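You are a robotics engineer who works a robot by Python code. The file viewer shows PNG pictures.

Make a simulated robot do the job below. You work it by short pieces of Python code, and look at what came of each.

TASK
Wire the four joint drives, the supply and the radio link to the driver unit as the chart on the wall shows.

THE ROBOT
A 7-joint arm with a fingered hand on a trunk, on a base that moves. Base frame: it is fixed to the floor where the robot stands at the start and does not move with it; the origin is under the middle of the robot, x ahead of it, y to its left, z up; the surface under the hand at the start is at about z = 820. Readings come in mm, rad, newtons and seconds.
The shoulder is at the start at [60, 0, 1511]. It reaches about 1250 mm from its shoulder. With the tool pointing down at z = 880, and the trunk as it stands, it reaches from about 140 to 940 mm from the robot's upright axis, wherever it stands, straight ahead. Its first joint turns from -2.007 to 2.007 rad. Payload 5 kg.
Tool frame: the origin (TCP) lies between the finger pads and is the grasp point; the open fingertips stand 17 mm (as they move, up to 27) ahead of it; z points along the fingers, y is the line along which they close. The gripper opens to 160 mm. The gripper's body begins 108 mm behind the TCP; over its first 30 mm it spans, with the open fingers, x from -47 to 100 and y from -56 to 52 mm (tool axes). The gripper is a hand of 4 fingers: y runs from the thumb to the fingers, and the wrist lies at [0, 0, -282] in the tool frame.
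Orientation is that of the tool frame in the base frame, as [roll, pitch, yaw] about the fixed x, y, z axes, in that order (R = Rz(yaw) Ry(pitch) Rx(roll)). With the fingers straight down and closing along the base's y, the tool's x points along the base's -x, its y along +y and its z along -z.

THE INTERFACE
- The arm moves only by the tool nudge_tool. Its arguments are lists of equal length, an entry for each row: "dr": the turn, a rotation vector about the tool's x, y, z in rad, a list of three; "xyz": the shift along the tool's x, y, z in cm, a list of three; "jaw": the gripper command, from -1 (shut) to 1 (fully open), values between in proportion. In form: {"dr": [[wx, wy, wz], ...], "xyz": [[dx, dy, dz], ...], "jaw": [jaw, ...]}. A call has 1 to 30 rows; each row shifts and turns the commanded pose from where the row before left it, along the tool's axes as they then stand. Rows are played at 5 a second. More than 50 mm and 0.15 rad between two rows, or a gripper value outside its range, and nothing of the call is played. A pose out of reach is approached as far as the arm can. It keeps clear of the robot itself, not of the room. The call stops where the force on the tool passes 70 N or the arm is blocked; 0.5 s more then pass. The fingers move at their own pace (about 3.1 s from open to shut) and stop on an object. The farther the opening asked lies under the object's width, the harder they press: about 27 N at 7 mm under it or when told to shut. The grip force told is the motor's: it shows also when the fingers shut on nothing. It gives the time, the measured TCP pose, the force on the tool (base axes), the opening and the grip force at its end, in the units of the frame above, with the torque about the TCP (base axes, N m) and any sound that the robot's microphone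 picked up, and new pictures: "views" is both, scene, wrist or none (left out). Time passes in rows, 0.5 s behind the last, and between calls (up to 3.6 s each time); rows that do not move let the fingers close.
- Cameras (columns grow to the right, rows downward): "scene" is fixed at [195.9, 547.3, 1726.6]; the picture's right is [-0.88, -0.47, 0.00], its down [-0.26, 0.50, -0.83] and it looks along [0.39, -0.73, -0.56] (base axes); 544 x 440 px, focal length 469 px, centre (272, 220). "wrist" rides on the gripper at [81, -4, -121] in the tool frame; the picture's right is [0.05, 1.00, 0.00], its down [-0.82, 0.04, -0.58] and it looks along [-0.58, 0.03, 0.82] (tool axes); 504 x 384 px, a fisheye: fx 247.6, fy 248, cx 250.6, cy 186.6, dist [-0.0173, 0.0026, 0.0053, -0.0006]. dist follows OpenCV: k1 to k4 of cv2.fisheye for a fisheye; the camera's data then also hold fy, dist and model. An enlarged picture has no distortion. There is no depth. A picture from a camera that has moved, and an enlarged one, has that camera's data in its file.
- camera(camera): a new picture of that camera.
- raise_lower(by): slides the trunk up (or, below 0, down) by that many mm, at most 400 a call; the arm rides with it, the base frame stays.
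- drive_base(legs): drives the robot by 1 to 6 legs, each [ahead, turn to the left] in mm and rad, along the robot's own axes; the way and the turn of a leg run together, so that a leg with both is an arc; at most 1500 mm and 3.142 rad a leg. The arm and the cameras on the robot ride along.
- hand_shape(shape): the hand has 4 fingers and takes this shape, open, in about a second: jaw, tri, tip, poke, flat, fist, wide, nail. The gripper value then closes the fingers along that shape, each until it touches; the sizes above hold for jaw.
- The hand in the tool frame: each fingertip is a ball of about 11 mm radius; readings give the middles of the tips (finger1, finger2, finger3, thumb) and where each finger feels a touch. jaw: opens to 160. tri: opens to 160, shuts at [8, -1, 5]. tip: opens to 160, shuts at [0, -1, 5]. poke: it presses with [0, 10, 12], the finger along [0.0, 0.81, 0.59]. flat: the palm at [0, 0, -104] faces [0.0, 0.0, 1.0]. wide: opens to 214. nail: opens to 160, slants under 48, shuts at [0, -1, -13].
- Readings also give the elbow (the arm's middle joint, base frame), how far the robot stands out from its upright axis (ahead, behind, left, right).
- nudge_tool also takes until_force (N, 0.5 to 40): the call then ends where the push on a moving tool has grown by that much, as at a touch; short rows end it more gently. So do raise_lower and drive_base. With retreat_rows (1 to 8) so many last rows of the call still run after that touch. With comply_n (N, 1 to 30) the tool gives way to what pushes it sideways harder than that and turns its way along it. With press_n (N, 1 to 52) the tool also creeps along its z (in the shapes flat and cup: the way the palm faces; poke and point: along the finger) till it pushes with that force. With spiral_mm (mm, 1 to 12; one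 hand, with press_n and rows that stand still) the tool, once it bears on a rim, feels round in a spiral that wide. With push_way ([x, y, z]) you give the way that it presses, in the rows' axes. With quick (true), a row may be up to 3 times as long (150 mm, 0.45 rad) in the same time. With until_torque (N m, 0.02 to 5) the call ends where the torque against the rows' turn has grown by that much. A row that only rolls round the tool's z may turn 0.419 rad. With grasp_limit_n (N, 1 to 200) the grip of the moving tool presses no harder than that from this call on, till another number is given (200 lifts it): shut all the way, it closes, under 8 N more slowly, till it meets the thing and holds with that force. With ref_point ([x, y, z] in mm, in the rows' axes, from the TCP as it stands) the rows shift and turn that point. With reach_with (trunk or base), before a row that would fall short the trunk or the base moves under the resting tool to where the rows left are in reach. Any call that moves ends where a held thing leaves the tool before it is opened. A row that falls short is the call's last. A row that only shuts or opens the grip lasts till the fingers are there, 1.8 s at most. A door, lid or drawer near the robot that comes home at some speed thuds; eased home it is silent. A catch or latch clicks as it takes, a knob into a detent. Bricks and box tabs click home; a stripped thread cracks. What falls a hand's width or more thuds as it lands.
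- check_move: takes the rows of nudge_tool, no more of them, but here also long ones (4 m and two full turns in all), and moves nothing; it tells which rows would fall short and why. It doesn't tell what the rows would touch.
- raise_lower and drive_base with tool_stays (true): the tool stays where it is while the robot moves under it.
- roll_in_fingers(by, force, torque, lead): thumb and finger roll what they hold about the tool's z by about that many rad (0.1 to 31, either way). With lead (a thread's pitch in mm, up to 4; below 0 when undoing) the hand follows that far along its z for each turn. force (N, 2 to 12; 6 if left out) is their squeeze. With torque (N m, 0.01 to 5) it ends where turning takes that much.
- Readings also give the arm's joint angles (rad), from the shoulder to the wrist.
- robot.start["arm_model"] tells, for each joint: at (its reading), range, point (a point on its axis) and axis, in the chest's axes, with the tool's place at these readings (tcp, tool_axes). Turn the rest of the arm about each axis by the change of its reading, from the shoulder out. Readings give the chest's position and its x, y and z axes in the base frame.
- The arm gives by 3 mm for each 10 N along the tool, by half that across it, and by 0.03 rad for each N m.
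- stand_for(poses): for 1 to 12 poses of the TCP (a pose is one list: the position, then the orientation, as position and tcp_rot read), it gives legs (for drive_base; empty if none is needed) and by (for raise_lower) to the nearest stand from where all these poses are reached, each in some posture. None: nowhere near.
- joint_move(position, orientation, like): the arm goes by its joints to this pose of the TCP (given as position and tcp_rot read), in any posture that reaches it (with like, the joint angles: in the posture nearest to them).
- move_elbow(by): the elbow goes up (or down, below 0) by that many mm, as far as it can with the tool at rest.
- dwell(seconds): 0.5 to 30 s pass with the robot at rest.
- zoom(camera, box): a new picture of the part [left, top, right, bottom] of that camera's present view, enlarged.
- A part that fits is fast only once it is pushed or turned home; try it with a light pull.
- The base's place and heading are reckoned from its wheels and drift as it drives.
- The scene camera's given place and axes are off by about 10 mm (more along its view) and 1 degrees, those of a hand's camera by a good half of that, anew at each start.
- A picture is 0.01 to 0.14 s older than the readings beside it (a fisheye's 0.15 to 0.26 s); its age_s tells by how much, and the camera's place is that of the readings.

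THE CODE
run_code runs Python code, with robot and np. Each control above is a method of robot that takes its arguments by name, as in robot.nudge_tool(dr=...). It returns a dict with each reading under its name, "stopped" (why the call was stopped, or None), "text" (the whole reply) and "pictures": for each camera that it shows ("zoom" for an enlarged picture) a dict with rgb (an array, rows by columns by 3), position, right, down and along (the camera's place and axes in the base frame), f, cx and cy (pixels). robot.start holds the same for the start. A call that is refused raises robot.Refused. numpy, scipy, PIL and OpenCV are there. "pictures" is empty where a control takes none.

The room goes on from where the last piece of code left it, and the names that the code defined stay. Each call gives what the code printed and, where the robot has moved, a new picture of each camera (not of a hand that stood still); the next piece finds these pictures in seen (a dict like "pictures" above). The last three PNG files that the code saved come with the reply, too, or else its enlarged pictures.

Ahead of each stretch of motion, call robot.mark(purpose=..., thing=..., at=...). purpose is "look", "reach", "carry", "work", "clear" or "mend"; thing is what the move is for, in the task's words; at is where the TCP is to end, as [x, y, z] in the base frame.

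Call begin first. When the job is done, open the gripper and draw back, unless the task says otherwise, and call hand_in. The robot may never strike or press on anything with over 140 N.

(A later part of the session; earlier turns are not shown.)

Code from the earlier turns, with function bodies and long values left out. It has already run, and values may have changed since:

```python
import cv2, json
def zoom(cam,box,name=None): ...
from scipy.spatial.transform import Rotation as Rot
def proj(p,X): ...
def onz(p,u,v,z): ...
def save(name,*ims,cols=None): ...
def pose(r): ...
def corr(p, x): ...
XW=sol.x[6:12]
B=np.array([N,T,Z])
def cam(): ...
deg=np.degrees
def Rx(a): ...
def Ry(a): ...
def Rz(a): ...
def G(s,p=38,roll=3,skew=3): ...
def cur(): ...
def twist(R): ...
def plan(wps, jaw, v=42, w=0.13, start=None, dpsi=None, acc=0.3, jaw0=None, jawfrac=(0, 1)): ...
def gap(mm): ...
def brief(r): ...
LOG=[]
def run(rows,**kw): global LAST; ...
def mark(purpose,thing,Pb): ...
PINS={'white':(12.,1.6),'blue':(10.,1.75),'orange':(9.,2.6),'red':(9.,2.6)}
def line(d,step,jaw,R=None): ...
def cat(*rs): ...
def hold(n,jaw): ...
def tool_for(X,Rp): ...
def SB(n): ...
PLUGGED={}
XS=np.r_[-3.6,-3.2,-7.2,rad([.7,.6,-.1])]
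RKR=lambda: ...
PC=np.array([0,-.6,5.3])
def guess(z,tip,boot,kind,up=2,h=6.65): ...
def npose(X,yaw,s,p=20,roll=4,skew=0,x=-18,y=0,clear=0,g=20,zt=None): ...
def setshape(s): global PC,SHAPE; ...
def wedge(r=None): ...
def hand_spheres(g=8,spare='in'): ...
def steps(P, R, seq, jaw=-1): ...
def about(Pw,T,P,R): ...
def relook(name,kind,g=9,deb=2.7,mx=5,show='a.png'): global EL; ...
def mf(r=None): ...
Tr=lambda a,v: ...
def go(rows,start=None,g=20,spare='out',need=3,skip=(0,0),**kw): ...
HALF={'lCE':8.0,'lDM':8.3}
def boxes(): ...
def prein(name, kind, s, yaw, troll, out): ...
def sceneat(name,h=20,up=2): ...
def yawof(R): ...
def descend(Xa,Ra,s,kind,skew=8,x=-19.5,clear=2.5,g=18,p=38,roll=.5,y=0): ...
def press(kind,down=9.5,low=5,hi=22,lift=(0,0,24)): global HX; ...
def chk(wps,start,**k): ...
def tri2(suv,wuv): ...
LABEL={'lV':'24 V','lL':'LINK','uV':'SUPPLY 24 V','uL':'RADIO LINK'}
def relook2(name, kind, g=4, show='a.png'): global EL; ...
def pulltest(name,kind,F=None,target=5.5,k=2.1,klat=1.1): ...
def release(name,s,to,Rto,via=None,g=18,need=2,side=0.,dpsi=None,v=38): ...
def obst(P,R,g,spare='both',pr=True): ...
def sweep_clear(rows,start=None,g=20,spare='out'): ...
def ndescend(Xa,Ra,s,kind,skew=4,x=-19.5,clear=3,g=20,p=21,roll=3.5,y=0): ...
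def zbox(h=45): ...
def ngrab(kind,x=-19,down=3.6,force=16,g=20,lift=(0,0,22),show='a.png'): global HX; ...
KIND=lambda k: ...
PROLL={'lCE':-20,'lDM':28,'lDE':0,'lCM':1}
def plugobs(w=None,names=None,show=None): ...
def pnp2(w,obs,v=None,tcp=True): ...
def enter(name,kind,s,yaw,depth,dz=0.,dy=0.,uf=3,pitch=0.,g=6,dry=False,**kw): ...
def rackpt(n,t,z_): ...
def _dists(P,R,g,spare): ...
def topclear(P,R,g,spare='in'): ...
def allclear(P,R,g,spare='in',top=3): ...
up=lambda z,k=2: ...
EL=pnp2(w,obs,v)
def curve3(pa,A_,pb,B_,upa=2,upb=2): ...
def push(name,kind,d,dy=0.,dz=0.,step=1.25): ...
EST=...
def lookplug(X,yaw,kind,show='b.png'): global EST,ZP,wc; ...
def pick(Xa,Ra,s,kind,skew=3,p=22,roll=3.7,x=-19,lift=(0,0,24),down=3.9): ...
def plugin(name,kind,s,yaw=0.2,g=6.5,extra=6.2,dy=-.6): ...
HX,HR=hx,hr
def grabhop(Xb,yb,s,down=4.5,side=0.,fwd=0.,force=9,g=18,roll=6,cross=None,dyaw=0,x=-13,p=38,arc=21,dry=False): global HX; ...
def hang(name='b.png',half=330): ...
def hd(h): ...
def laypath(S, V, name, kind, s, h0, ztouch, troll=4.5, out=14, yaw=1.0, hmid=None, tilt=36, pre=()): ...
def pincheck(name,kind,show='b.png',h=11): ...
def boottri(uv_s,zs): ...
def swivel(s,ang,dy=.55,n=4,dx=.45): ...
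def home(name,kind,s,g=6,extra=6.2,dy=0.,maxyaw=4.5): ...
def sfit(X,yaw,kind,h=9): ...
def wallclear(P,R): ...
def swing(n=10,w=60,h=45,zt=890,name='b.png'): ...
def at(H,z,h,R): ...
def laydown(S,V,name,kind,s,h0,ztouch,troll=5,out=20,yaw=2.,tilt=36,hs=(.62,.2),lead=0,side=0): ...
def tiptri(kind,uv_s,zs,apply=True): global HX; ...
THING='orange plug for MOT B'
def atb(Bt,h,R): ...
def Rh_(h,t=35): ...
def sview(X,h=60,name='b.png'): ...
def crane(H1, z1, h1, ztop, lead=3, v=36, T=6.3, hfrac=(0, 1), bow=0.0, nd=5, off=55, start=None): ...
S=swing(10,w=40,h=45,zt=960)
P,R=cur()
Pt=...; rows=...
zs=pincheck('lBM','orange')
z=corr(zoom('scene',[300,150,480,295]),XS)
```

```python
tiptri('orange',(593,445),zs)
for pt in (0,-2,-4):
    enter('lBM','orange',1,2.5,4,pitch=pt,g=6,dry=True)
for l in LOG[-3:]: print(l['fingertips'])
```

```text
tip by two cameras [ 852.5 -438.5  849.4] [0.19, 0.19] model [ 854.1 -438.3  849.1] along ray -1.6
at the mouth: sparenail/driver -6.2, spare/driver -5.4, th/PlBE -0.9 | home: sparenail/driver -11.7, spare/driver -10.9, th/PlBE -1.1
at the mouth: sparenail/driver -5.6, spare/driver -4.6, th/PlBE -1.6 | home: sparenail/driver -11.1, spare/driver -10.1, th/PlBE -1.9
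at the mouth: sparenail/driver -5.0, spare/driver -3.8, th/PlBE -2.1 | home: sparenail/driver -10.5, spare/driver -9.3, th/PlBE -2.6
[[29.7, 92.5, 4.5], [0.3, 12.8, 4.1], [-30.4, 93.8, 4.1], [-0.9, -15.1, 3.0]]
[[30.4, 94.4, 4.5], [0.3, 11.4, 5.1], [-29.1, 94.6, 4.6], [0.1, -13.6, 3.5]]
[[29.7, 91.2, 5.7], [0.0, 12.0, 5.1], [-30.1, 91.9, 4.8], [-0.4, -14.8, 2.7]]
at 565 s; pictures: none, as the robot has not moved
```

```python
print(HR.T@(PC-HX))
for yw in (4,5,6,7,8,10):
  for pt in (-2.5,):
    print(yw,pt,end=' ');enter('lBM','orange',1,yw,3.6,pitch=pt,g=6,dry=True)
print(allclear(*EST,6,top=6))
# earlier lower-socket insertions
for l in LOG:
    if 'snap' in l['text'] or 'click' in l['text']:
        P,R=pose(l);P=B@P;R=B@R;print(l['t'],P,'tool yaw %.1f tilt %.1f'%(twist(R)[0],deg(np.arccos(-R[2,2]))),B@np.array(l['force']),l.get('touch'))
```

```text
[-17.1  -1.2   0.6]
4 -2.5 at the mouth: th/PlBE -2.4, sparenail/driver -2.4, spare/driver -1.6 | home: sparenail/driver -8.3, spare/driver -7.5, th/PlBE -2.7
5 -2.5 at the mouth: th/PlBE -3.0, sparenail/driver -0.7, spare/driver 0.0 | home: sparenail/driver -6.6, spare/driver -5.9, th/PlBE -3.1
6 -2.5 at the mouth: th/PlBE -3.4, th/BlBE 0.5, sparenail/driver 1.1 | home: sparenail/driver -4.8, spare/driver -4.2, th/PlBE -3.5
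7 -2.5 at the mouth: th/PlBE -3.9, th/BlBE 0.1, sparenail/driver 2.8 | home: th/PlBE -3.9, sparenail/driver -3.1, spare/driver -2.6
8 -2.5 at the mouth: th/PlBE -4.3, th/BlBE -0.3, sparenail/driver 4.6 | home: th/PlBE -4.3, sparenail/driver -1.3, spare/driver -1.0
10 -2.5 at the mouth: th/PlBE -4.9, th/BlBE -0.9, thnail/driver 5.6 | home: th/PlBE -4.9, thnail/driver -0.3, th/BlBE 0.8
sparenail/table 4.2, th/BlBE 4.8, spare/table 7.0, thnail/table 8.6, f2nail/table 11.9, th/table 12.4
60.8 [ 835.3 -589.5  852.8] tool yaw 179.1 tilt 39.7 [-12.6   1.    0. ] [None, [1.2, 1.9, 7.5], None, [3.4, -5.4, 6.6]]
183.6 [ 843.6 -653.   829.9] tool yaw 4.0 tilt 29.3 [-19.1  -2.2  -0.3] [None, [-3.2, 2.7, -14.2], None, [-6.3, -7.1, -14.2]]
211.2 [ 849.2 -698.9  847.9] tool yaw 173.8 tilt 39.3 [-9.5  1.2 -0.1] [[38.6, 92.9, 9.9], [-0.3, 7.8, 5.2], None, [-0.1, -6.3, 4.5]]
265.8 [ 852.3 -547.8  851.1] tool yaw 171.0 tilt 29.1 [-21.9   3.2  -0.3] [[37.8, 92.9, 8.5], [0.2, 6.7, 4.3], None, [1.3, -6.0, 3.7]]
294.7 [ 858.1 -557.4  935.6] tool yaw 183.9 tilt 37.3 [-16.5   2.2   0.7] [None, [-1.2, 5.9, -10.4], None, [0.9, -7.1, -10.8]]
330.4 [ 859.6 -593.3  935.1] tool yaw -4.6 tilt 41.4 [-11.3   2.1   1.5] [None, [-0.4, 6.5, -9.6], None, [0.2, -7.4, -11.5]]
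364.9 [ 858.4 -669.2  935.9] tool yaw -4.0 tilt 44.0 [-19.7   1.5   1.1] [None, [0.4, 5.9, -9.9], None, [-0.7, -7.2, -10.1]]
386.7 [ 858.2 -714.1  936. ] tool yaw -4.8 tilt 40.7 [-12.9   3.9   1.8] [None, [-0.1, 6.2, -9.7], None, [1.7, -7.2, -11.9]]
457.7 [ 851.4 -368.4  852.2] tool yaw 172.3 tilt 37.2 [-14.2   3.    0.3] [None, [0.3, 7.2, 4.4], None, [0.7, -6.0, 4.6]]
516.8 [ 853.1 -481.8  850.8] tool yaw 9.6 tilt 31.8 [-15.9  -3.1   0.2] [None, [-0.3, 6.6, 3.8], None, [-1.3, -6.4, 3.9]]
at 565 s; pictures: none, as the robot has not moved
```

```python
C,rr,nm=hand_spheres(6,'in')
for c_,r_,n_ in zip(C,rr,nm):
    if n_.startswith('th'): print(n_,c_,r_)
w=cam();wc=corr(w,XW);z=corr(zoom('wrist',[80,110,280,270]),XW);z=corr(z,EL);im=up(z);P,R=EST
for c_,r_,n_ in zip(C,rr,nm):
    if n_.startswith('th'):
        Q=B.T@(P+R@c_);q=proj(z,Q)*2;d=np.linalg.norm(Q-z['position']);cv2.circle(im,(int(q[0]),int(q[1])),int(2*z['f']*r_/d),(0,255,0),1)
save('a.png',im)
```

```text
th [  0.  -15.5   4.5] 12.6
th [  0.  -18.1  -1.1] 12.7
th [  0.  -20.8  -6.8] 12.8
th [  0.  -23.4 -12.4] 12.9
th [  0. -26. -18.] 13.0
th [  0. -26. -18.] 13.0
th [  0.  -33.8 -26. ] 13.5
th [  0.  -41.6 -34. ] 14.0
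th [  0.  -49.4 -42. ] 14.5
th [  0.  -57.2 -50. ] 15.0
th [  0.  -57.2 -50. ] 15.0
th [  0.  -51.2 -64.5] 15.25
th [  0.  -45.1 -79. ] 15.5
th [  0.  -39.  -93.5] 15.75
th [   0.  -33. -108.] 16.0
thnail [ -7.  -17.5  18. ] 1.3
thnail [  0.  -17.5  18. ] 1.3
thnail [  7.  -17.5  18. ] 1.3
at 565 s; pictures: a.png
```

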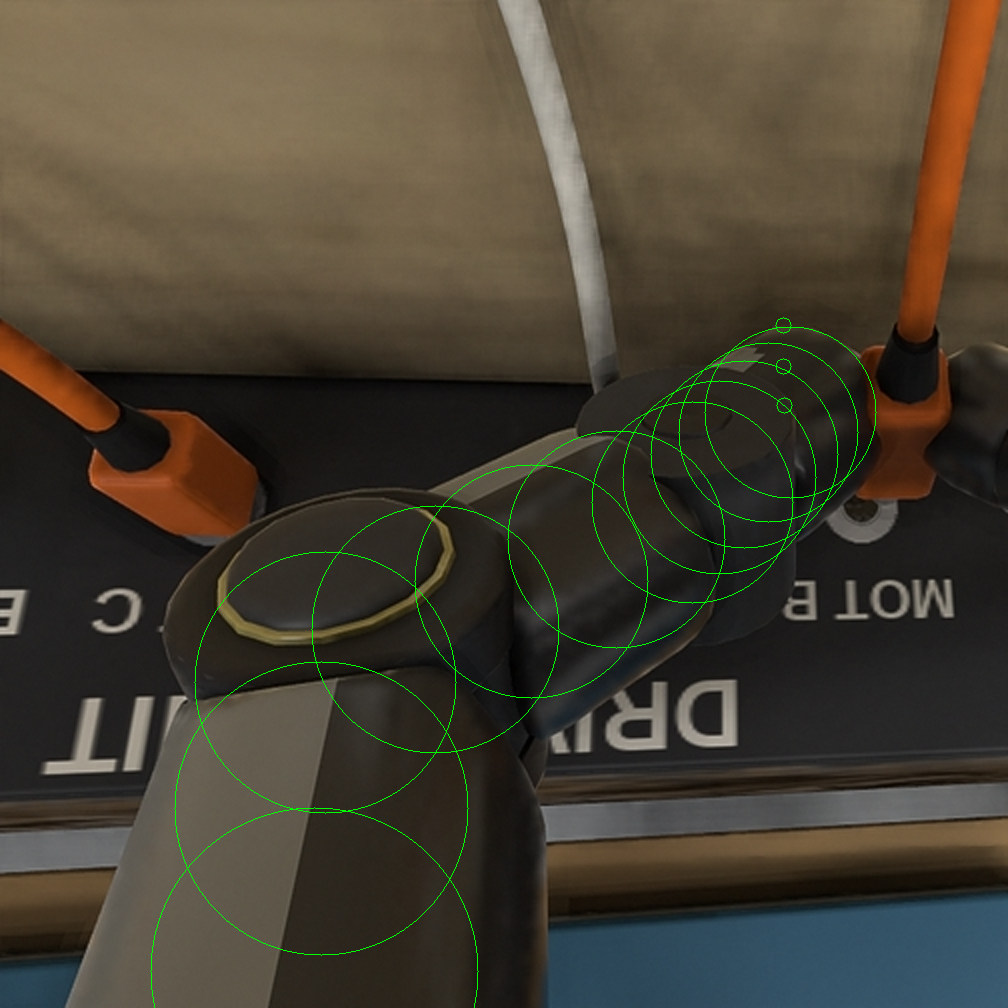

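```python
print({k:v for k,v in boxes().items() if 'lBE' in k},SB('lBM'),SB('lBE'))
def homepose(name,s,yaw,tilt,roll,px=-17.1,py=-1.2,pz=.6,gapf=0):
    R=RKR()@Rz(s*yaw)@G(s,tilt,roll,0);return SB(name)+RKR()@np.array([px-gapf,py,pz])-R@PC,R
for tilt in (22,28,34):
  for roll in (1,2.5,4.5):
    for yaw in (9,12):
      print(tilt,roll,yaw,allclear(*homepose('lBM',1,yaw,tilt,roll),6,top=4))
```

```text
{'PlBE': ((-26, 0), (27.676000000000002, 40.324), (-6.324, 6.324)), 'BlBE': ((-42, -26), (30.5, 37.5), (-4, 3.5))} [ 873.6 -439.1  844.3] [ 873.5 -481.1  844.3]
22 1 9 spare/driver -4.9, sparenail/driver -4.7, th/PlBE 1.8, thnail/driver 2.1
22 1 12 spare/driver 0.3, sparenail/driver 0.9, thnail/driver 1.3, th/driver 1.7
22 2.5 9 spare/driver -4.9, sparenail/driver -4.7, th/PlBE 1.2, thnail/driver 2.1
22 2.5 12 spare/driver 0.2, sparenail/driver 0.8, th/PlBE 1.1, thnail/driver 1.4
22 4.5 9 spare/driver -5.0, sparenail/driver -4.8, th/PlBE 0.2, thnail/driver 2.2
22 4.5 12 spare/driver 0.1, th/PlBE 0.2, sparenail/driver 0.7, thnail/driver 1.4
28 1 9 sparenail/driver -4.0, spare/driver -3.4, sparenail/table 0.5, thnail/driver 1.2
28 1 12 thnail/driver 0.4, sparenail/table 0.5, th/PlBE 1.0, sparenail/driver 1.6
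28 2.5 9 sparenail/driver -4.0, spare/driver -3.5, th/PlBE 0.5, thnail/driver 1.2
28 2.5 12 th/PlBE 0.3, thnail/driver 0.5, sparenail/driver 1.5, spare/driver 1.6
28 4.5 9 sparenail/driver -4.1, spare/driver -3.6, th/PlBE -0.4, thnail/driver 1.3
28 4.5 12 th/PlBE -0.6, thnail/driver 0.5, sparenail/driver 1.4, spare/driver 1.5
34 1 9 sparenail/driver -2.9, sparenail/table -2.2, spare/driver -1.7, th/PlBE 0.4
34 1 12 sparenail/table -2.2, thnail/driver -0.3, th/PlBE 0.2, spare/table 1.1
34 2.5 9 sparenail/driver -2.9, spare/driver -1.8, th/PlBE -0.3, sparenail/table 0.5
34 2.5 12 th/PlBE -0.5, thnail/driver -0.3, sparenail/table 0.5, th/driver 1.8
34 4.5 9 sparenail/driver -3.0, spare/driver -1.9, th/PlBE -1.1, thnail/driver 0.5
34 4.5 12 th/PlBE -1.4, thnail/driver -0.2, th/driver 1.8, sparenail/driver 2.5
at 565 s; pictures: none, as the robot has not moved
```

```python
def enter(name,kind,s,yaw,depth,dz=0.,dy=0.,uf=3,pitch=0.,g=6,dry=False,roll=None,**kw):
    P0,R0=EST;Rp=R0@HR
    if roll is None: roll=Rot.from_matrix(Rp).as_euler('xyz',degrees=True)[0]
    Rt=RKR()@Rz(s*yaw)@Ry(pitch)@Rx(roll);L=PINS[kind][0]
    Pt,Rtool=tool_for(SB(name)+[-2.5,dy,dz]-L*Rt[:,0],Rt)
    a=plan([(Pt+[-1.5,0,0],Rtool),(Pt,Rtool)],-1,start=(P0,R0),v=4.5,acc=.5,w=.06)
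    n=int(np.ceil((depth+2.5)/1.1));b,P1,R1=steps(Pt,Rtool,[([(depth+2.5)/n,0,0],None)]*n)
    print('at the mouth:',allclear(P1,R1,g,top=4),'| home:',allclear(P1+[L-depth,0,0],R1,g))
    if dry: return
    mark('work','%s plug into socket %s'%(kind,LABEL[name]),P1)
    r=run(cat(a,b,hold(2,-1)),until_force=uf,**kw);mf();wedge();return r
r=enter('lBM','orange',1,4.2,3.8,pitch=-2.5,roll=-1.0,uf=5,g=6)
X,Rp=relook2('lBM','orange',g=6)
```

```text
at the mouth: sparenail/driver -2.4, spare/driver -1.6, th/PlBE -1.5, sparenail/table 2.1 | home: sparenail/driver -8.1, spare/driver -7.3, th/PlBE -1.7
t 568.3 P [ 847.1 -440.   849.7] psi 6.0 F [-1.   0.7 -1.1] gap 6.6 24.4 q [ 1.11  1.74  1.18  1.8   1.06 -0.78  2.18] ch 1355.4 stopped: stopped in row 13: the force on the tool changed by as much as was asked; the commanded pose now lies on the row's line, as far along as the tool got
   > touch: [-, [0.3, 6.5, 5.2], [-38.6, 94.9, 8.0], [-0.7, -7.0, 3.7]]
   > joints allow a turn about the tool's z of: [0.524, -6.283]
   > stopped in row 13: the force on the tool changed by as much as was asked; the commanded pose now lies on the row's line, as far along as the tool got
   mean F (bench) [-1.   0.7 -1.1]
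   wedge: f2 x 3 z 1 deg (r 5.5) | th x 1 z 5 deg (r 7.3)
pnp ['uSE', 'uSM'] cost 0.3 shift [-0.3 -0.6 -0.3] turn [ 0.03 -0.06  0.02]
plug [ 865.3 -439.6  843.5] rpy [-1.6 -2.7  4.3] | pinch in plug axes [-17.   -1.7   0.6] tool y in plug axes (skew,roll) 2.2 4.4 tilt 25.8 | tool [ 845.9 -442.4  848. ]
tip-socket [ 1.2  0.3 -0.4] face gap 8.3
at 568 s; pictures: scene, wrist, a.png
```

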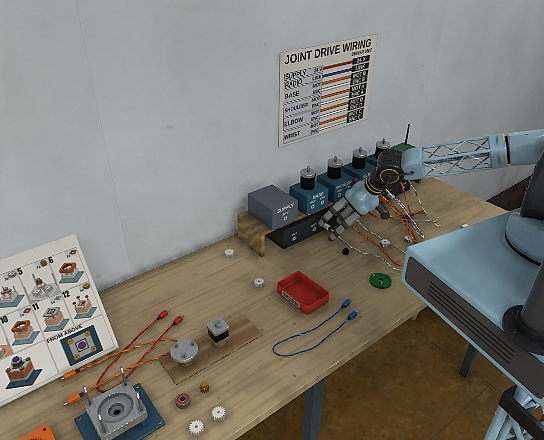

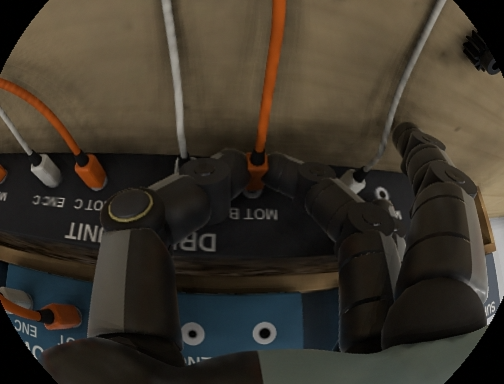

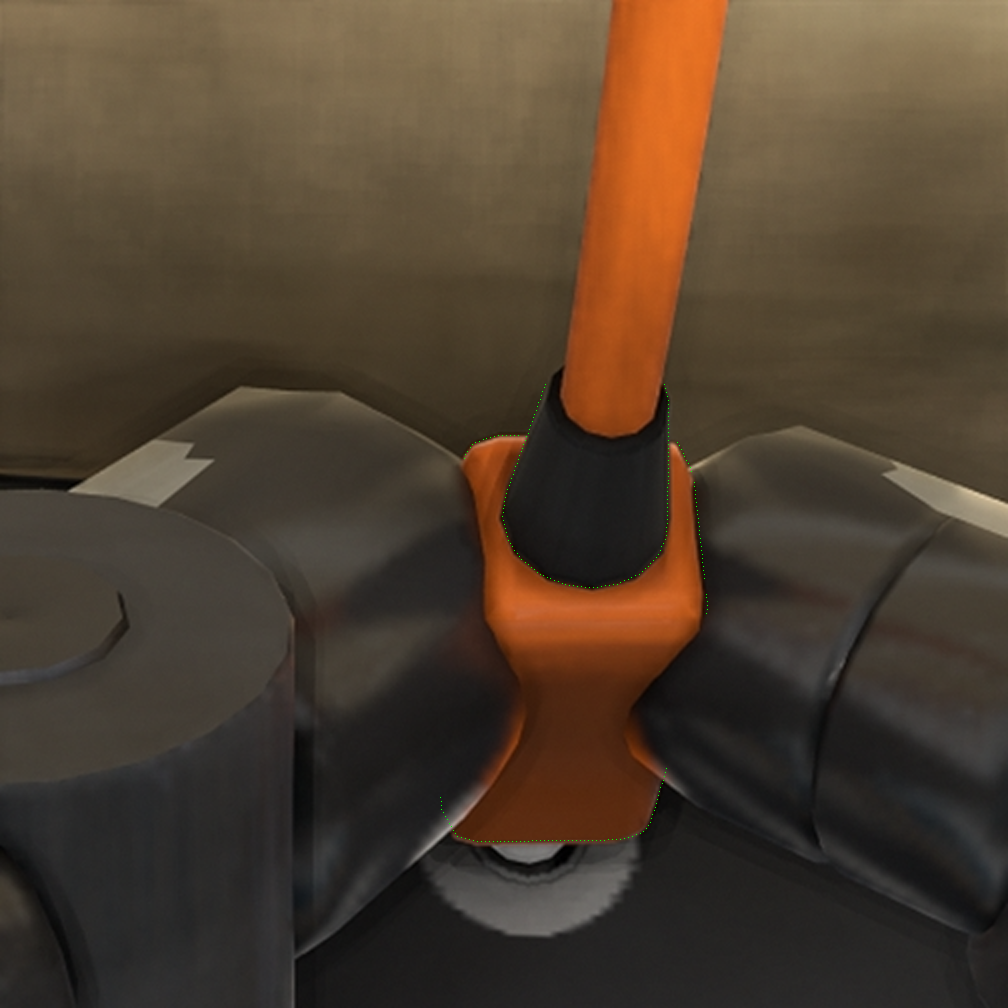

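```python
P0,R0=cur();rows,_,_=steps(P0,R0,[([1.0,-.2,.1],Rz(.6))]*3)
r=run(cat(rows,hold(2,-1)),until_force=7);mf();X,Rp=relook2('lBM','orange',g=6)
```

```text
t 569.5 P [ 847.2 -441.7  848.9] psi 7.4 F [-6.  1.  1.] gap 7.3 26.3 q [ 1.1   1.73  1.18  1.79  1.08 -0.77  2.15] ch 1355.4 stopped: None
   > mean force: [-5.2, 2.94, 1.01]
   > touch: [-, [0.1, 7.4, 4.8], -, [0.0, -7.9, 2.6]]
   > joints allow a turn about the tool's z of: [0.698, -6.283]
   mean F (bench) [-6.   0.5  1. ]
pnp ['uSE', 'uSM'] cost 0.9 shift [-0.7 -1.  -0.9] turn [ 0.07 -0.08  0.04]
plug [ 866.6 -439.6  843.4] rpy [-1.9 -2.6  5.1] | pinch in plug axes [-17.3  -2.    0.7] tool y in plug axes (skew,roll) 2.7 4.7 tilt 25.8 | tool [ 846.9 -443.1  848. ]
tip-socket [ 2.4  0.4 -0.5] face gap 7.1
at 570 s; pictures: scene, wrist, a.png
```

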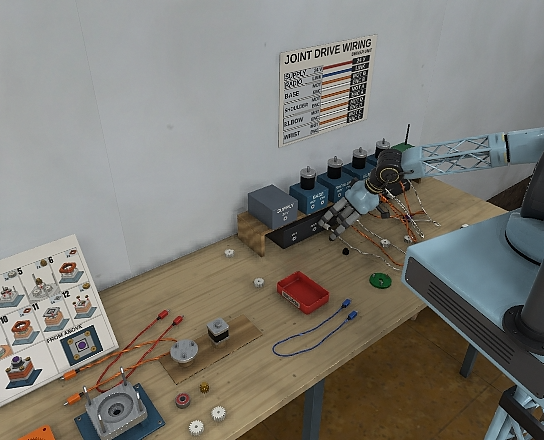

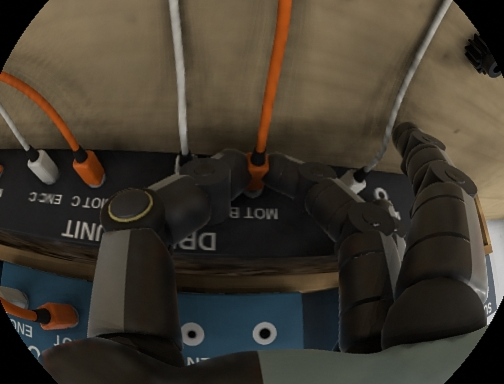

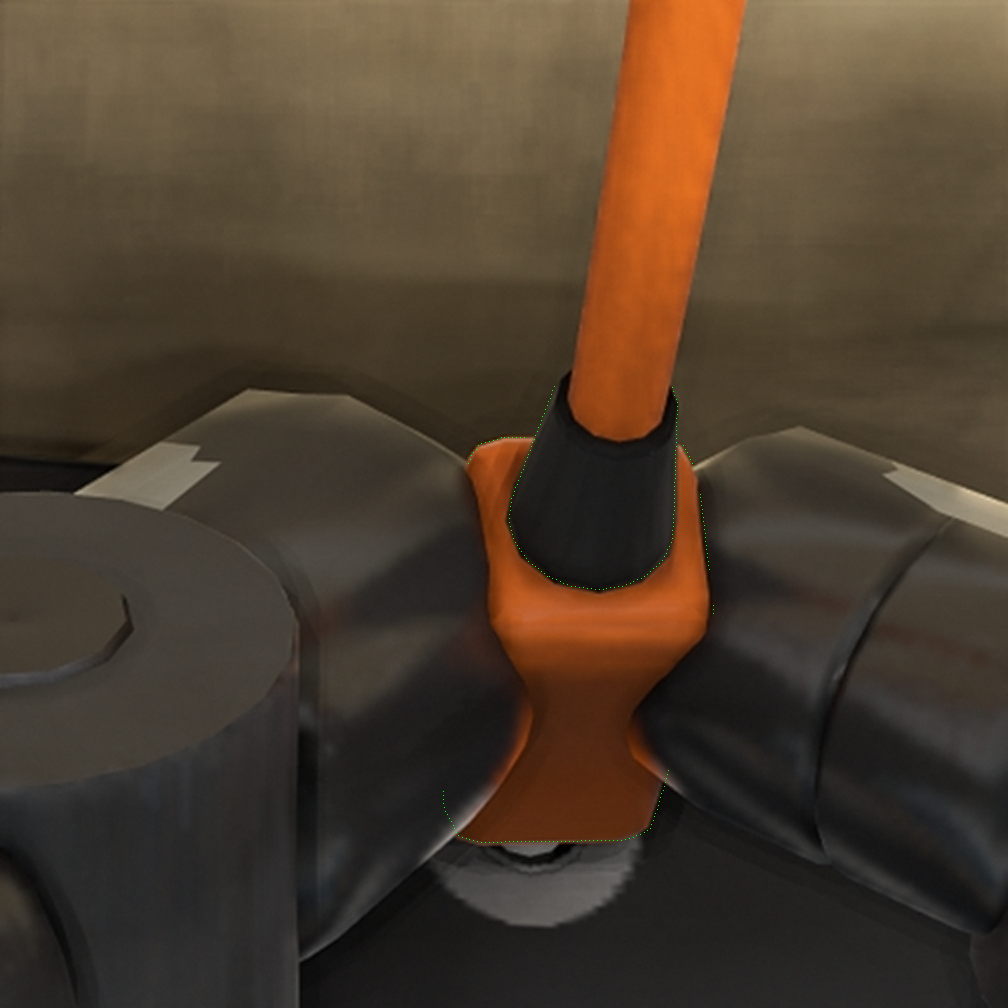

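```python
r=swivel(1,3.2,dy=.65,n=4,dx=.2);X,Rp=relook2('lBM','orange',g=6);print(allclear(*EST,6,top=4))
```

```text
t 570.7 P [ 847.6 -440.1  850.4] psi 10.5 F [-6.3 -3.3  0.5] gap 7.2 10.3 q [ 1.1   1.71  1.17  1.78  1.13 -0.75  2.07] ch 1355.4 stopped: None
   > touch: [-, [-0.2, 6.4, 4.8], -, [-0.2, -8.9, 4.0]]
   > joints allow a turn about the tool's z of: [0.698, -6.283]
   mean F (bench) [-6.3 -3.3  0.5]
pnp ['uSM'] cost 0.5 shift [ 0.2 -1.   0.1] turn [-0.02 -0.08  0.05]
plug [ 867.8 -439.2  844.1] rpy [-1.7 -2.3  4.3] | pinch in plug axes [-16.8  -1.2   0.9] tool y in plug axes (skew,roll) 6.6 4.4 tilt 25.6 | tool [ 848.6 -441.8  849. ]
tip-socket [3.7 0.7 0.1] face gap 5.8
th/PlBE -1.1, sparenail/table 2.5, th/BlBE 2.9, sparenail/driver 5.4
at 571 s; pictures: scene, wrist, a.png
```

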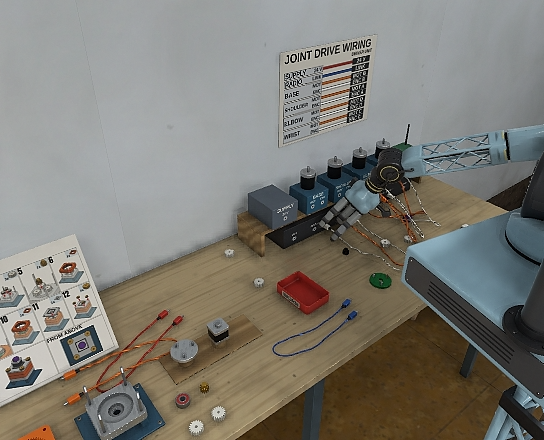

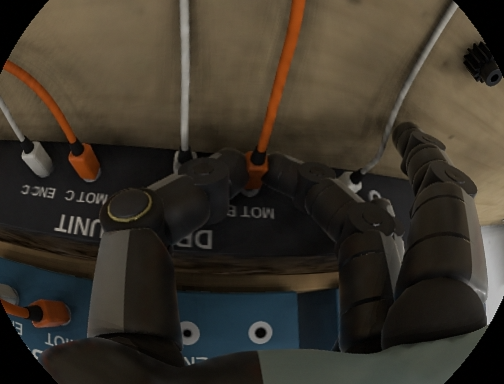

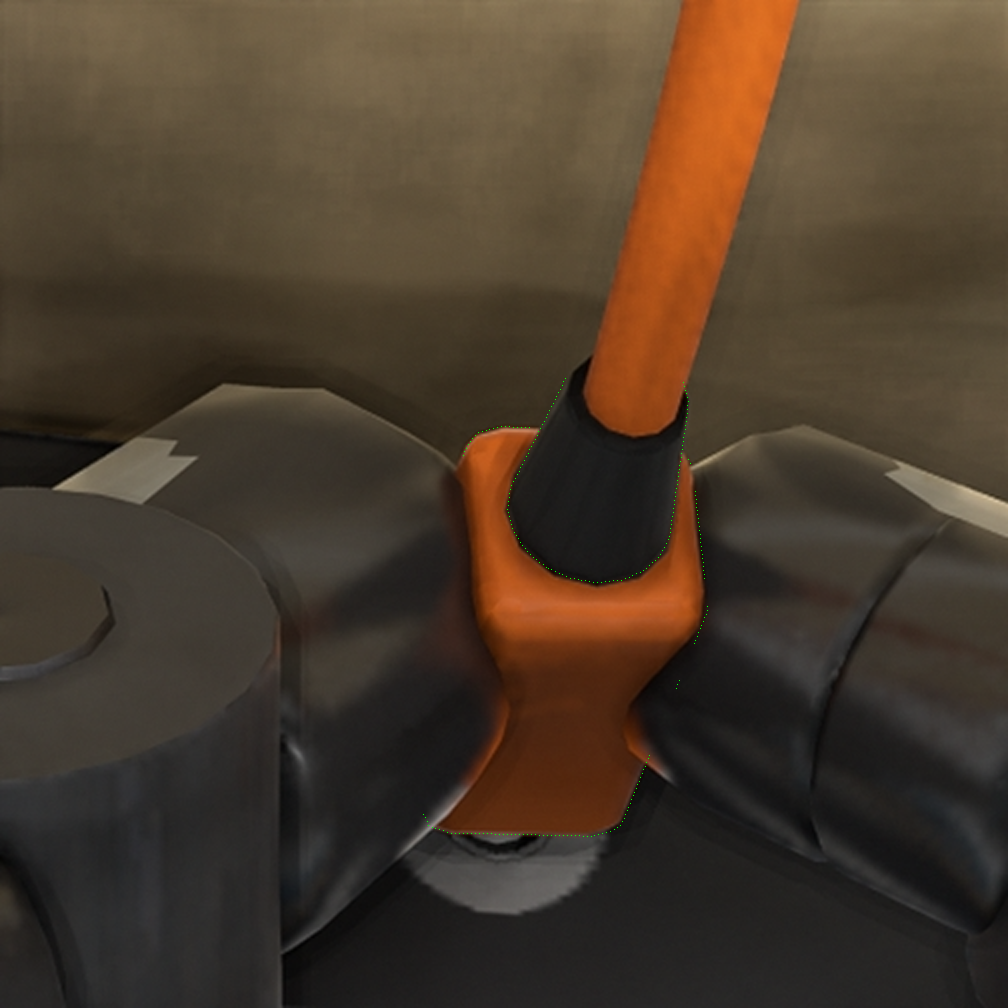

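```python
r=swivel(1,.5,dy=.75,n=2,dx=.3)
ok=home('lBM','orange',1,g=6,extra=4.6,dy=.3);print(ok)
```

```text
t 571.4 P [ 847.6 -438.3  849.3] psi 10.9 F [-6.1 -3.7  0.6] gap 7.7 10.2 q [ 1.1   1.71  1.17  1.78  1.14 -0.74  2.06] ch 1355.4 stopped: None
   > touch: [-, [1.5, 6.7, 5.2], -, [-1.2, -7.6, 3.9]]
   > joints allow a turn about the tool's z of: [0.873, -6.283]
   mean F (bench) [-6.1 -3.8  0.6]
pnp ['uSM'] cost 1.0 shift [ 0.4 -0.8 -1.2] turn [ 0.11 -0.08  0.05]
plug [ 869.5 -439.   844. ] rpy [-1.9 -2.4  3.5] | pinch in plug axes [-16.8  -1.1   0.9] tool y in plug axes (skew,roll) 8.0 4.7 tilt 25.5 | tool [ 850.2 -441.2  848.9]
tip-socket [5.3 0.7 0. ] face gap 4.2
home clearance th/PlBE -0.8, thnail/driver 0.1, sparenail/driver 0.8
t 573.5 P [ 854.4 -439.   850.4] psi 11.1 F [-14.1  -4.8   0.6] gap 7.0 26.8 q [ 1.08  1.71  1.17  1.76  1.15 -0.74  2.04] ch 1355.5 stopped: None
   > mean force: [-14.76, 1.58, 0.44]
   > touch: [-, [1.0, 6.9, 5.7], [-37.6, 93.5, 8.1], [-1.0, -7.8, 5.4]]
   > joints allow a turn about the tool's z of: [0.873, -6.283]
   > heard: snap
   mean F (bench) [-14.1  -4.6   0.4]
pnp ['uSM'] cost 0.7 shift [ 0.4 -1.  -0.7] turn [ 0.06 -0.08  0.05]
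plug [ 875.9 -438.3  843.7] rpy [-1.8 -2.5  2.9] | pinch in plug axes [-16.7  -1.4   0.9] tool y in plug axes (skew,roll) 8.7 4.7 tilt 25.3 | tool [ 856.7 -440.6  848.7]
tip-socket [11.7  1.3 -0.2] face gap -2.2
t 574.8 P [ 854.  -440.1  849.4] psi 11.2 F [ 8.3 -0.9 -1.1] gap 6.9 27.2 q [ 1.09  1.71  1.17  1.77  1.14 -0.73  2.05] ch 1356.1 stopped: None
   > mean force: [5.82, -4.93, -0.49]
   > touch: [-, [-0.5, 6.0, 4.7], -, [-0.6, -7.3, 4.1]]
   > joints allow a turn about the tool's z of: [0.873, -6.283]
   mean F (bench) [ 7.3 -2.1 -0.5]
True
at 575 s; pictures: scene, wrist, c.png, b.png, a.png
```

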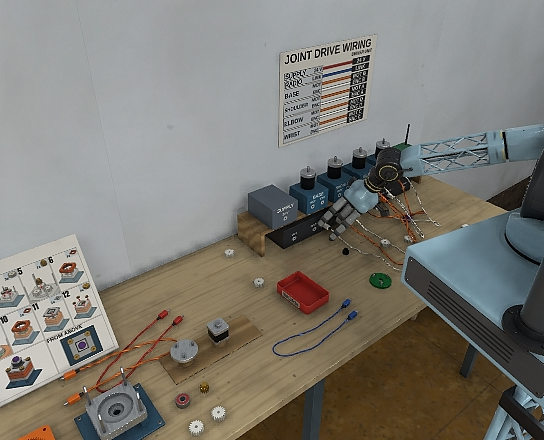

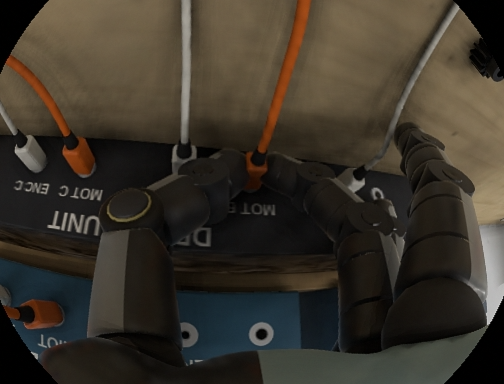

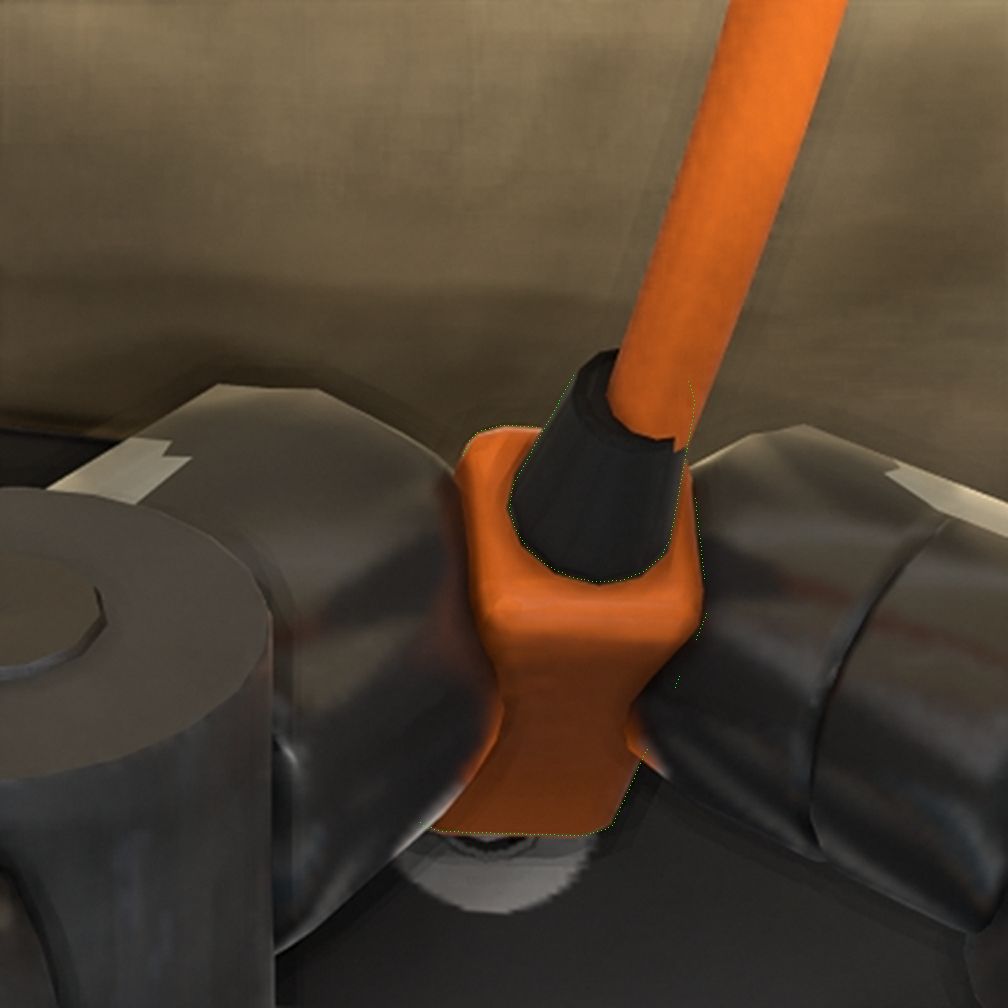

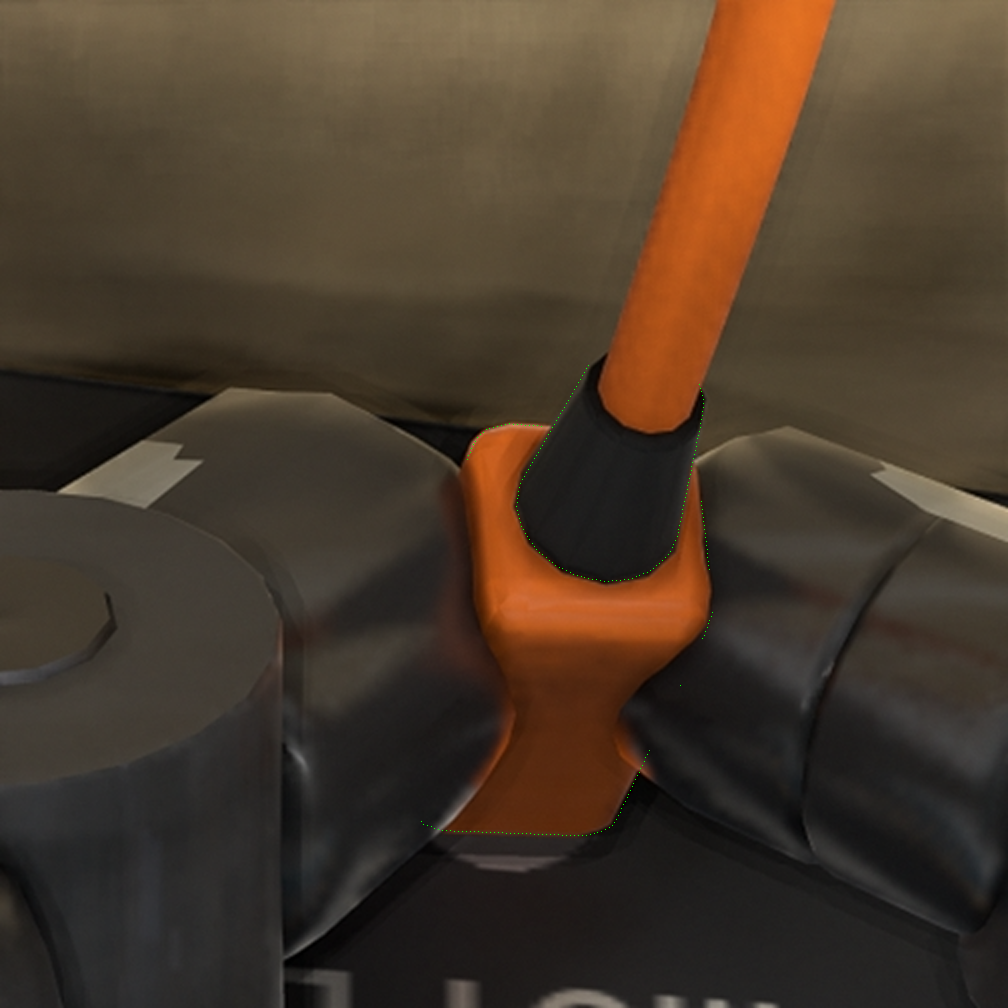

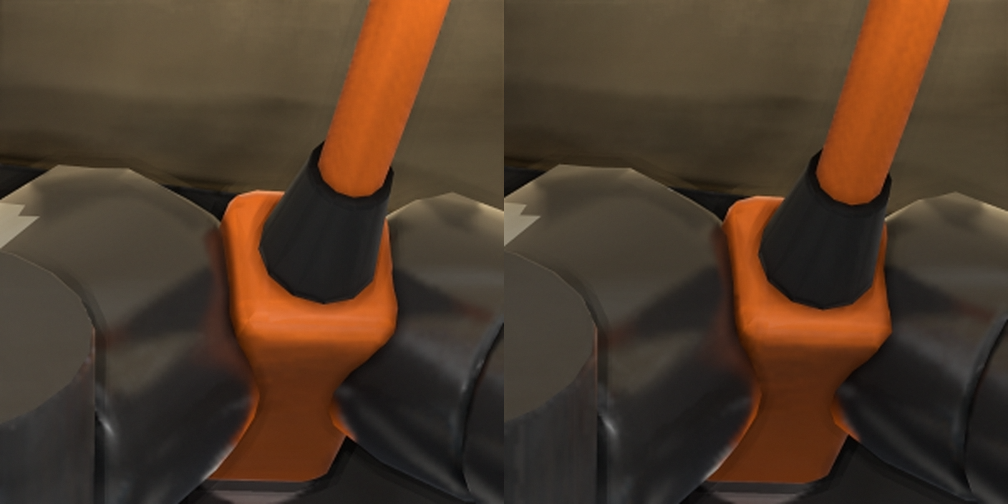

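```python
PLUGGED['lBM']='O2';HALF['lBM']=6.8;PROLL['lBM']=-2
Rm=Rz(25)@G(1,12,2,0);Pm=np.array([700.,-470,985])
r=release('lBM',1,Pm,Rm,via=[(np.array([800.,-445,915]),None)],g=16,side=2.5,need=-1,dpsi='short')
z=corr(zoom('scene',[300,170,440,283]),XS);save('a.png',up(z))
```

```text
path clearance [-3, -3, -1, 6, 27, 44, 65, 87, 108, 121, 127] things min 47 at row 0
t 577.4 P [ 698.9 -470.2  986.1] psi 25.0 F [ 0.  -0.3 -0.8] gap 19.0 0.1 q [ 1.26  1.4   1.25  2.03  1.61 -0.99  1.68] ch 1350.1 stopped: None
   > joints allow a turn about the tool's z of: [2.094, -4.538]
at 577 s; pictures: scene, wrist, a.png
```

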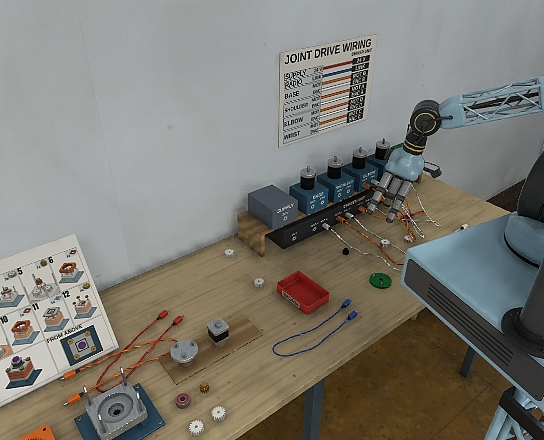

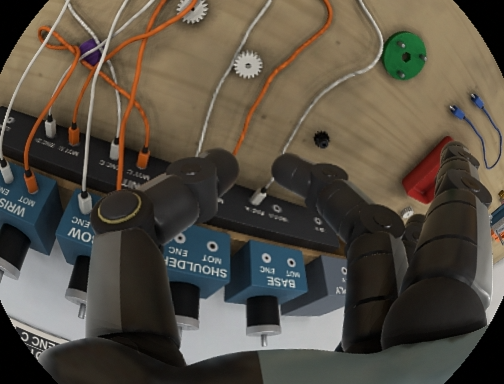

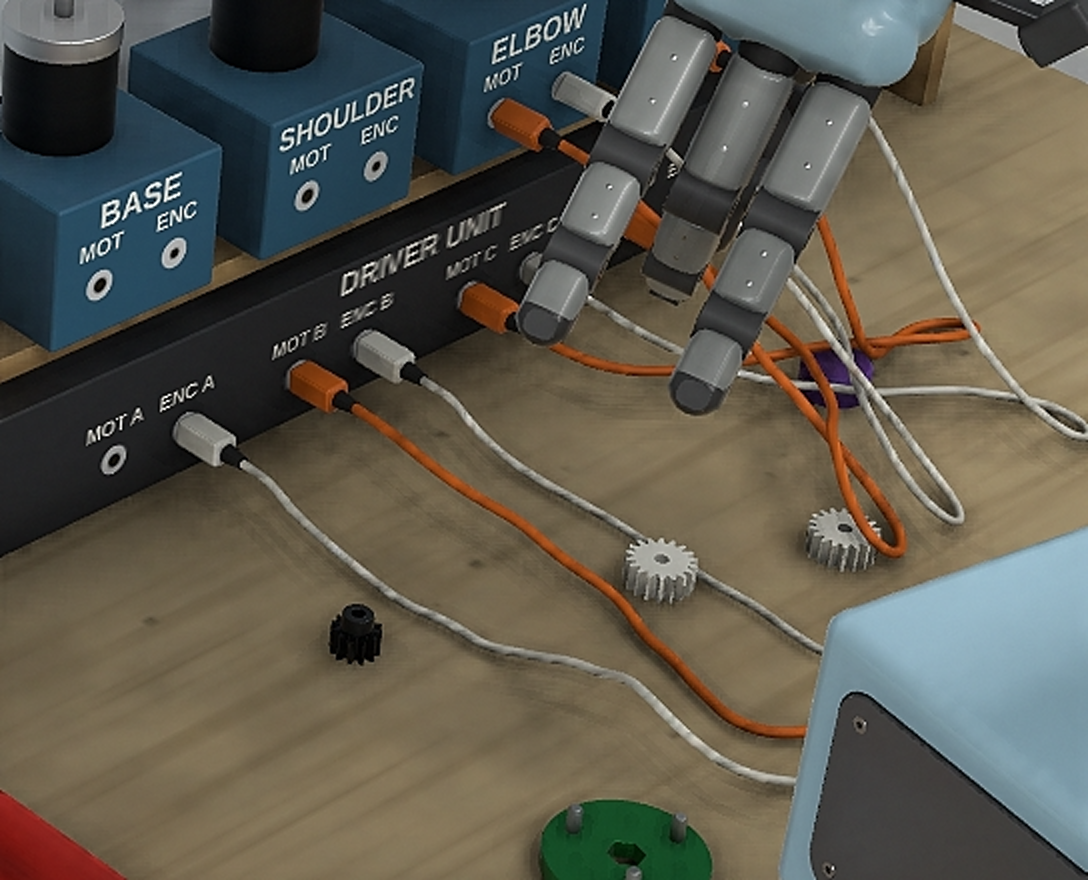

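```python
THING='white plug for SHOULDER ENC'
Xg=np.array([495.,-600,826.6]);yg=-120
setshape('nail');Ph,Rh=npose(Xg,yg,-1,p=22,roll=3.7,skew=3,clear=55)
mark('reach',THING,Ph)
LAST=robot.hand_shape(shape='nail');brief(LAST)
rows=plan([(Ph*.6+cur()[0]*.4+[0,0,25],None),(Ph,Rh)],gap(20),v=24,w=.08,dpsi='short')
r=go(rows,g=20,need=3)
w=cam();save('a.png',up(w))
```

```text
t 578.3 P [ 699.2 -470.2  985.7] psi 25.0 F [ 0.3  0.  -0.1] gap 159.0 0.0 q [ 1.26  1.4   1.25  2.03  1.61 -0.99  1.68] ch 1350.1 stopped: None
path clearance [126, 133, 143, 154, 147, 140, 131, 122, 110, 98, 83, 69, 60, 55] things min 105 at row 13
t 581.6 P [ 500.6 -587.4  875.8] psi 57.9 F [ 0.  -0.8  0.3] gap 20.2 0.2 q [ 1.21  1.33  0.88  2.1   1.36 -1.24  1.26] ch 1349.8 stopped: None
   > joints allow a turn about the tool's z of: [1.745, -4.189]
at 582 s; pictures: scene, wrist, a.png
```

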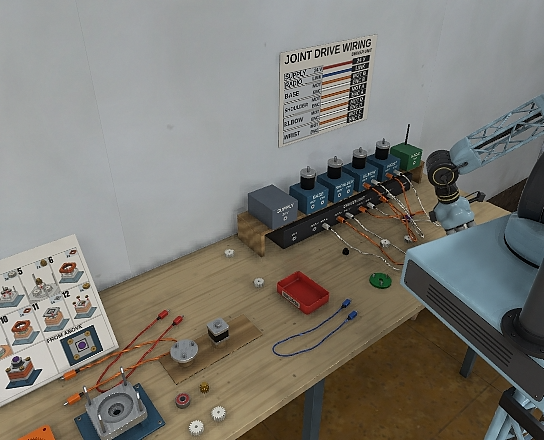

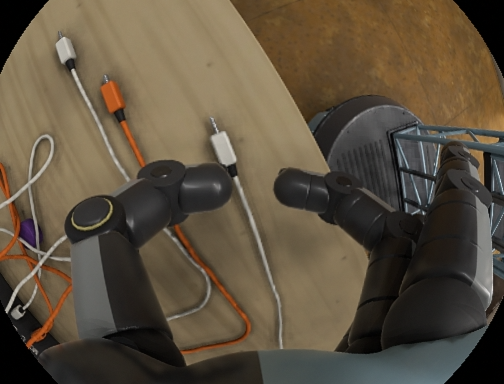

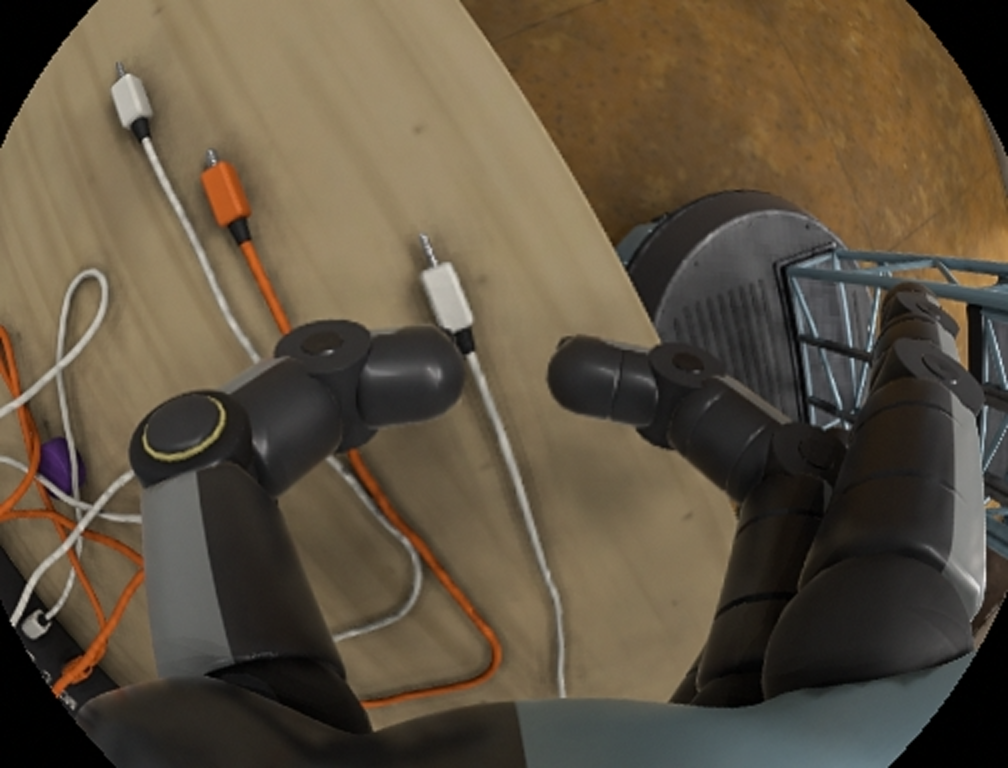

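```python
wc=corr(w,XW)
for nm_,tip,boot,k in(('W1',(424,236),(471,353),'white'),('O2',(211,152),(246,243),'orange'),('W4',(119,63),(146,138),'white')):
    X,Rp=guess(wc,tip,boot,k);print(nm_,X,yawof(Rp))
    if nm_=='W1': Xg,Rg=X,Rp
for nm_,pts in(('O2 cord',[(285,325),(357,460),(440,575),(495,650),(480,682),(370,703)]),('W4 cord',[(200,260),(255,355),(340,470),(415,565),(400,615),(340,638)]),('W1 cord',[(510,470),(550,580),(562,690)])):
    print(nm_,[np.round((B@onz(wc,u/2,v/2,822.5))[:2]).tolist() for u,v in pts])
Xa,Ra=lookplug(Xg,yawof(Rg),'white')
```

```text
W1 [ 508.6 -618.5  826.8] -99.45173493643807
O2 [ 564.1 -705.1  826.8] -97.11269194578283
W4 [ 586.  -778.1  826.8] -92.7016546343687
O2 cord [[574.0, -633.0], [581.0, -569.0], [583.0, -500.0], [588.0, -441.0], [609.0, -422.0], [677.0, -437.0]]
W4 cord [[593.0, -678.0], [593.0, -630.0], [590.0, -569.0], [590.0, -511.0], [615.0, -489.0], [655.0, -490.0]]
W1 cord [[527.0, -531.0], [541.0, -468.0], [575.0, -386.0]]
plug [ 509.  -619.   826.8] rpy [ -0.    0.7 -99.3] z by length 824.7 tool z cam/read 876.5 875.8
at 582 s; pictures: b.png
```

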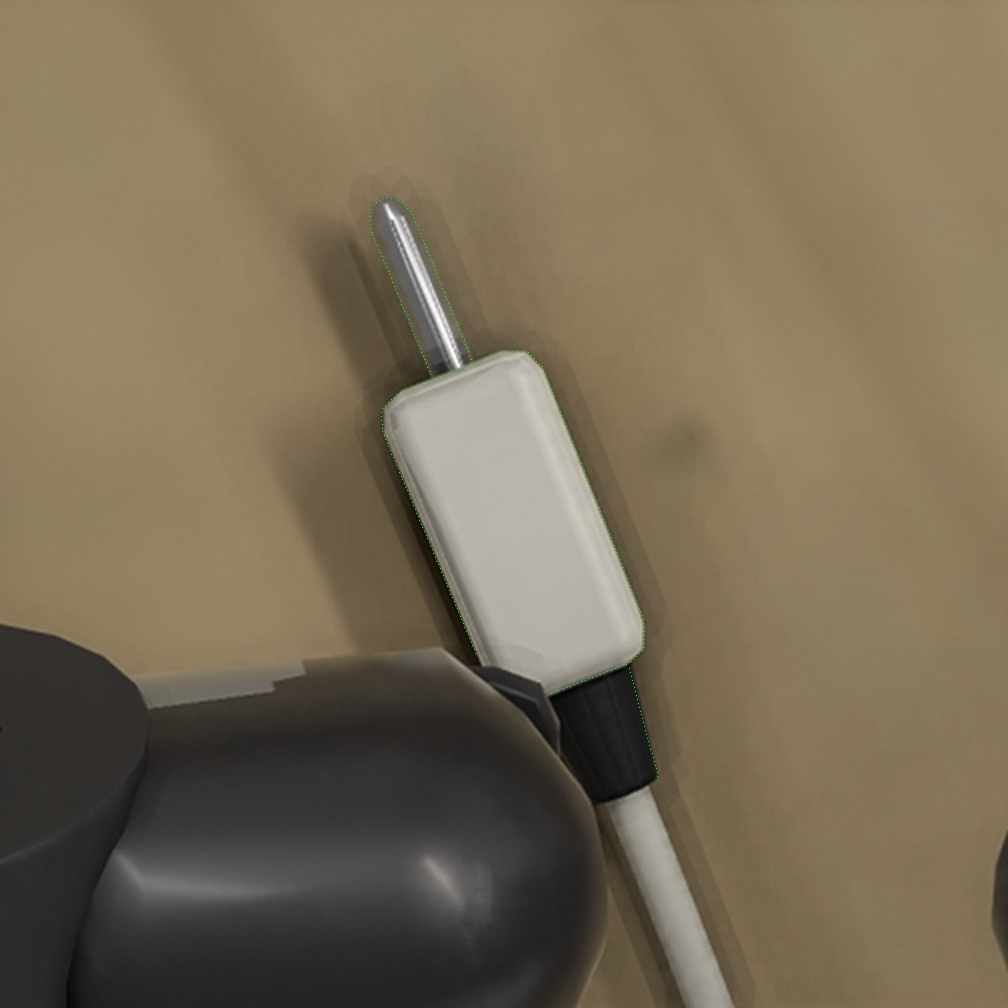

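```python
out=pick(Xa,Ra,-1,'white',x=-18.5)
```

```text
path clearance [54, 50, 44, 35, 19, 9, 3] things min 61 at row 6
t 583.5 P [ 508.8 -605.1  825.3] psi 78.4 F [-1.  -0.7  0.2] gap 19.6 0.0 q [ 1.18  1.38  0.77  2.09  1.13 -1.15  1.05] ch 1352.1 stopped: None
   > joints allow a turn about the tool's z of: [2.269, -6.283]
plug [ 510.4 -618.8  827. ] rpy [ -0.2   0.5 -99.6] | pinch in plug axes [-19.4  -0.2   9.3] tool y in plug axes (skew,roll) 2.8 3.8 tilt 22.5 | tool [ 510.9 -604.3  824.3]
t 586.3 P [ 510.6 -605.9  844.2] psi 78.4 F [0.4 0.3 0. ] gap 8.5 7.7 q [ 1.2   1.35  0.8   2.11  1.16 -1.16  1.04] ch 1352.6 stopped: None
   > touch: [-, [-0.6, 4.4, -12.4], -, [-0.1, -7.6, -12.7]]
   > joints allow a turn about the tool's z of: [2.269, -6.283]
   wedge: f2 x -2 z -5 deg (r 9.6) | th x 0 z 15 deg (r 10.4)
plug [ 509.1 -618.2  849. ] rpy [  -3.7   -0.3 -100.7] | pinch in plug axes [-18.4   0.2   7. ] tool y in plug axes (skew,roll) 1.6 0.2 tilt 21.7 | tool [ 510.7 -604.8  843.6]
at 586 s; pictures: scene, wrist, a.png
```

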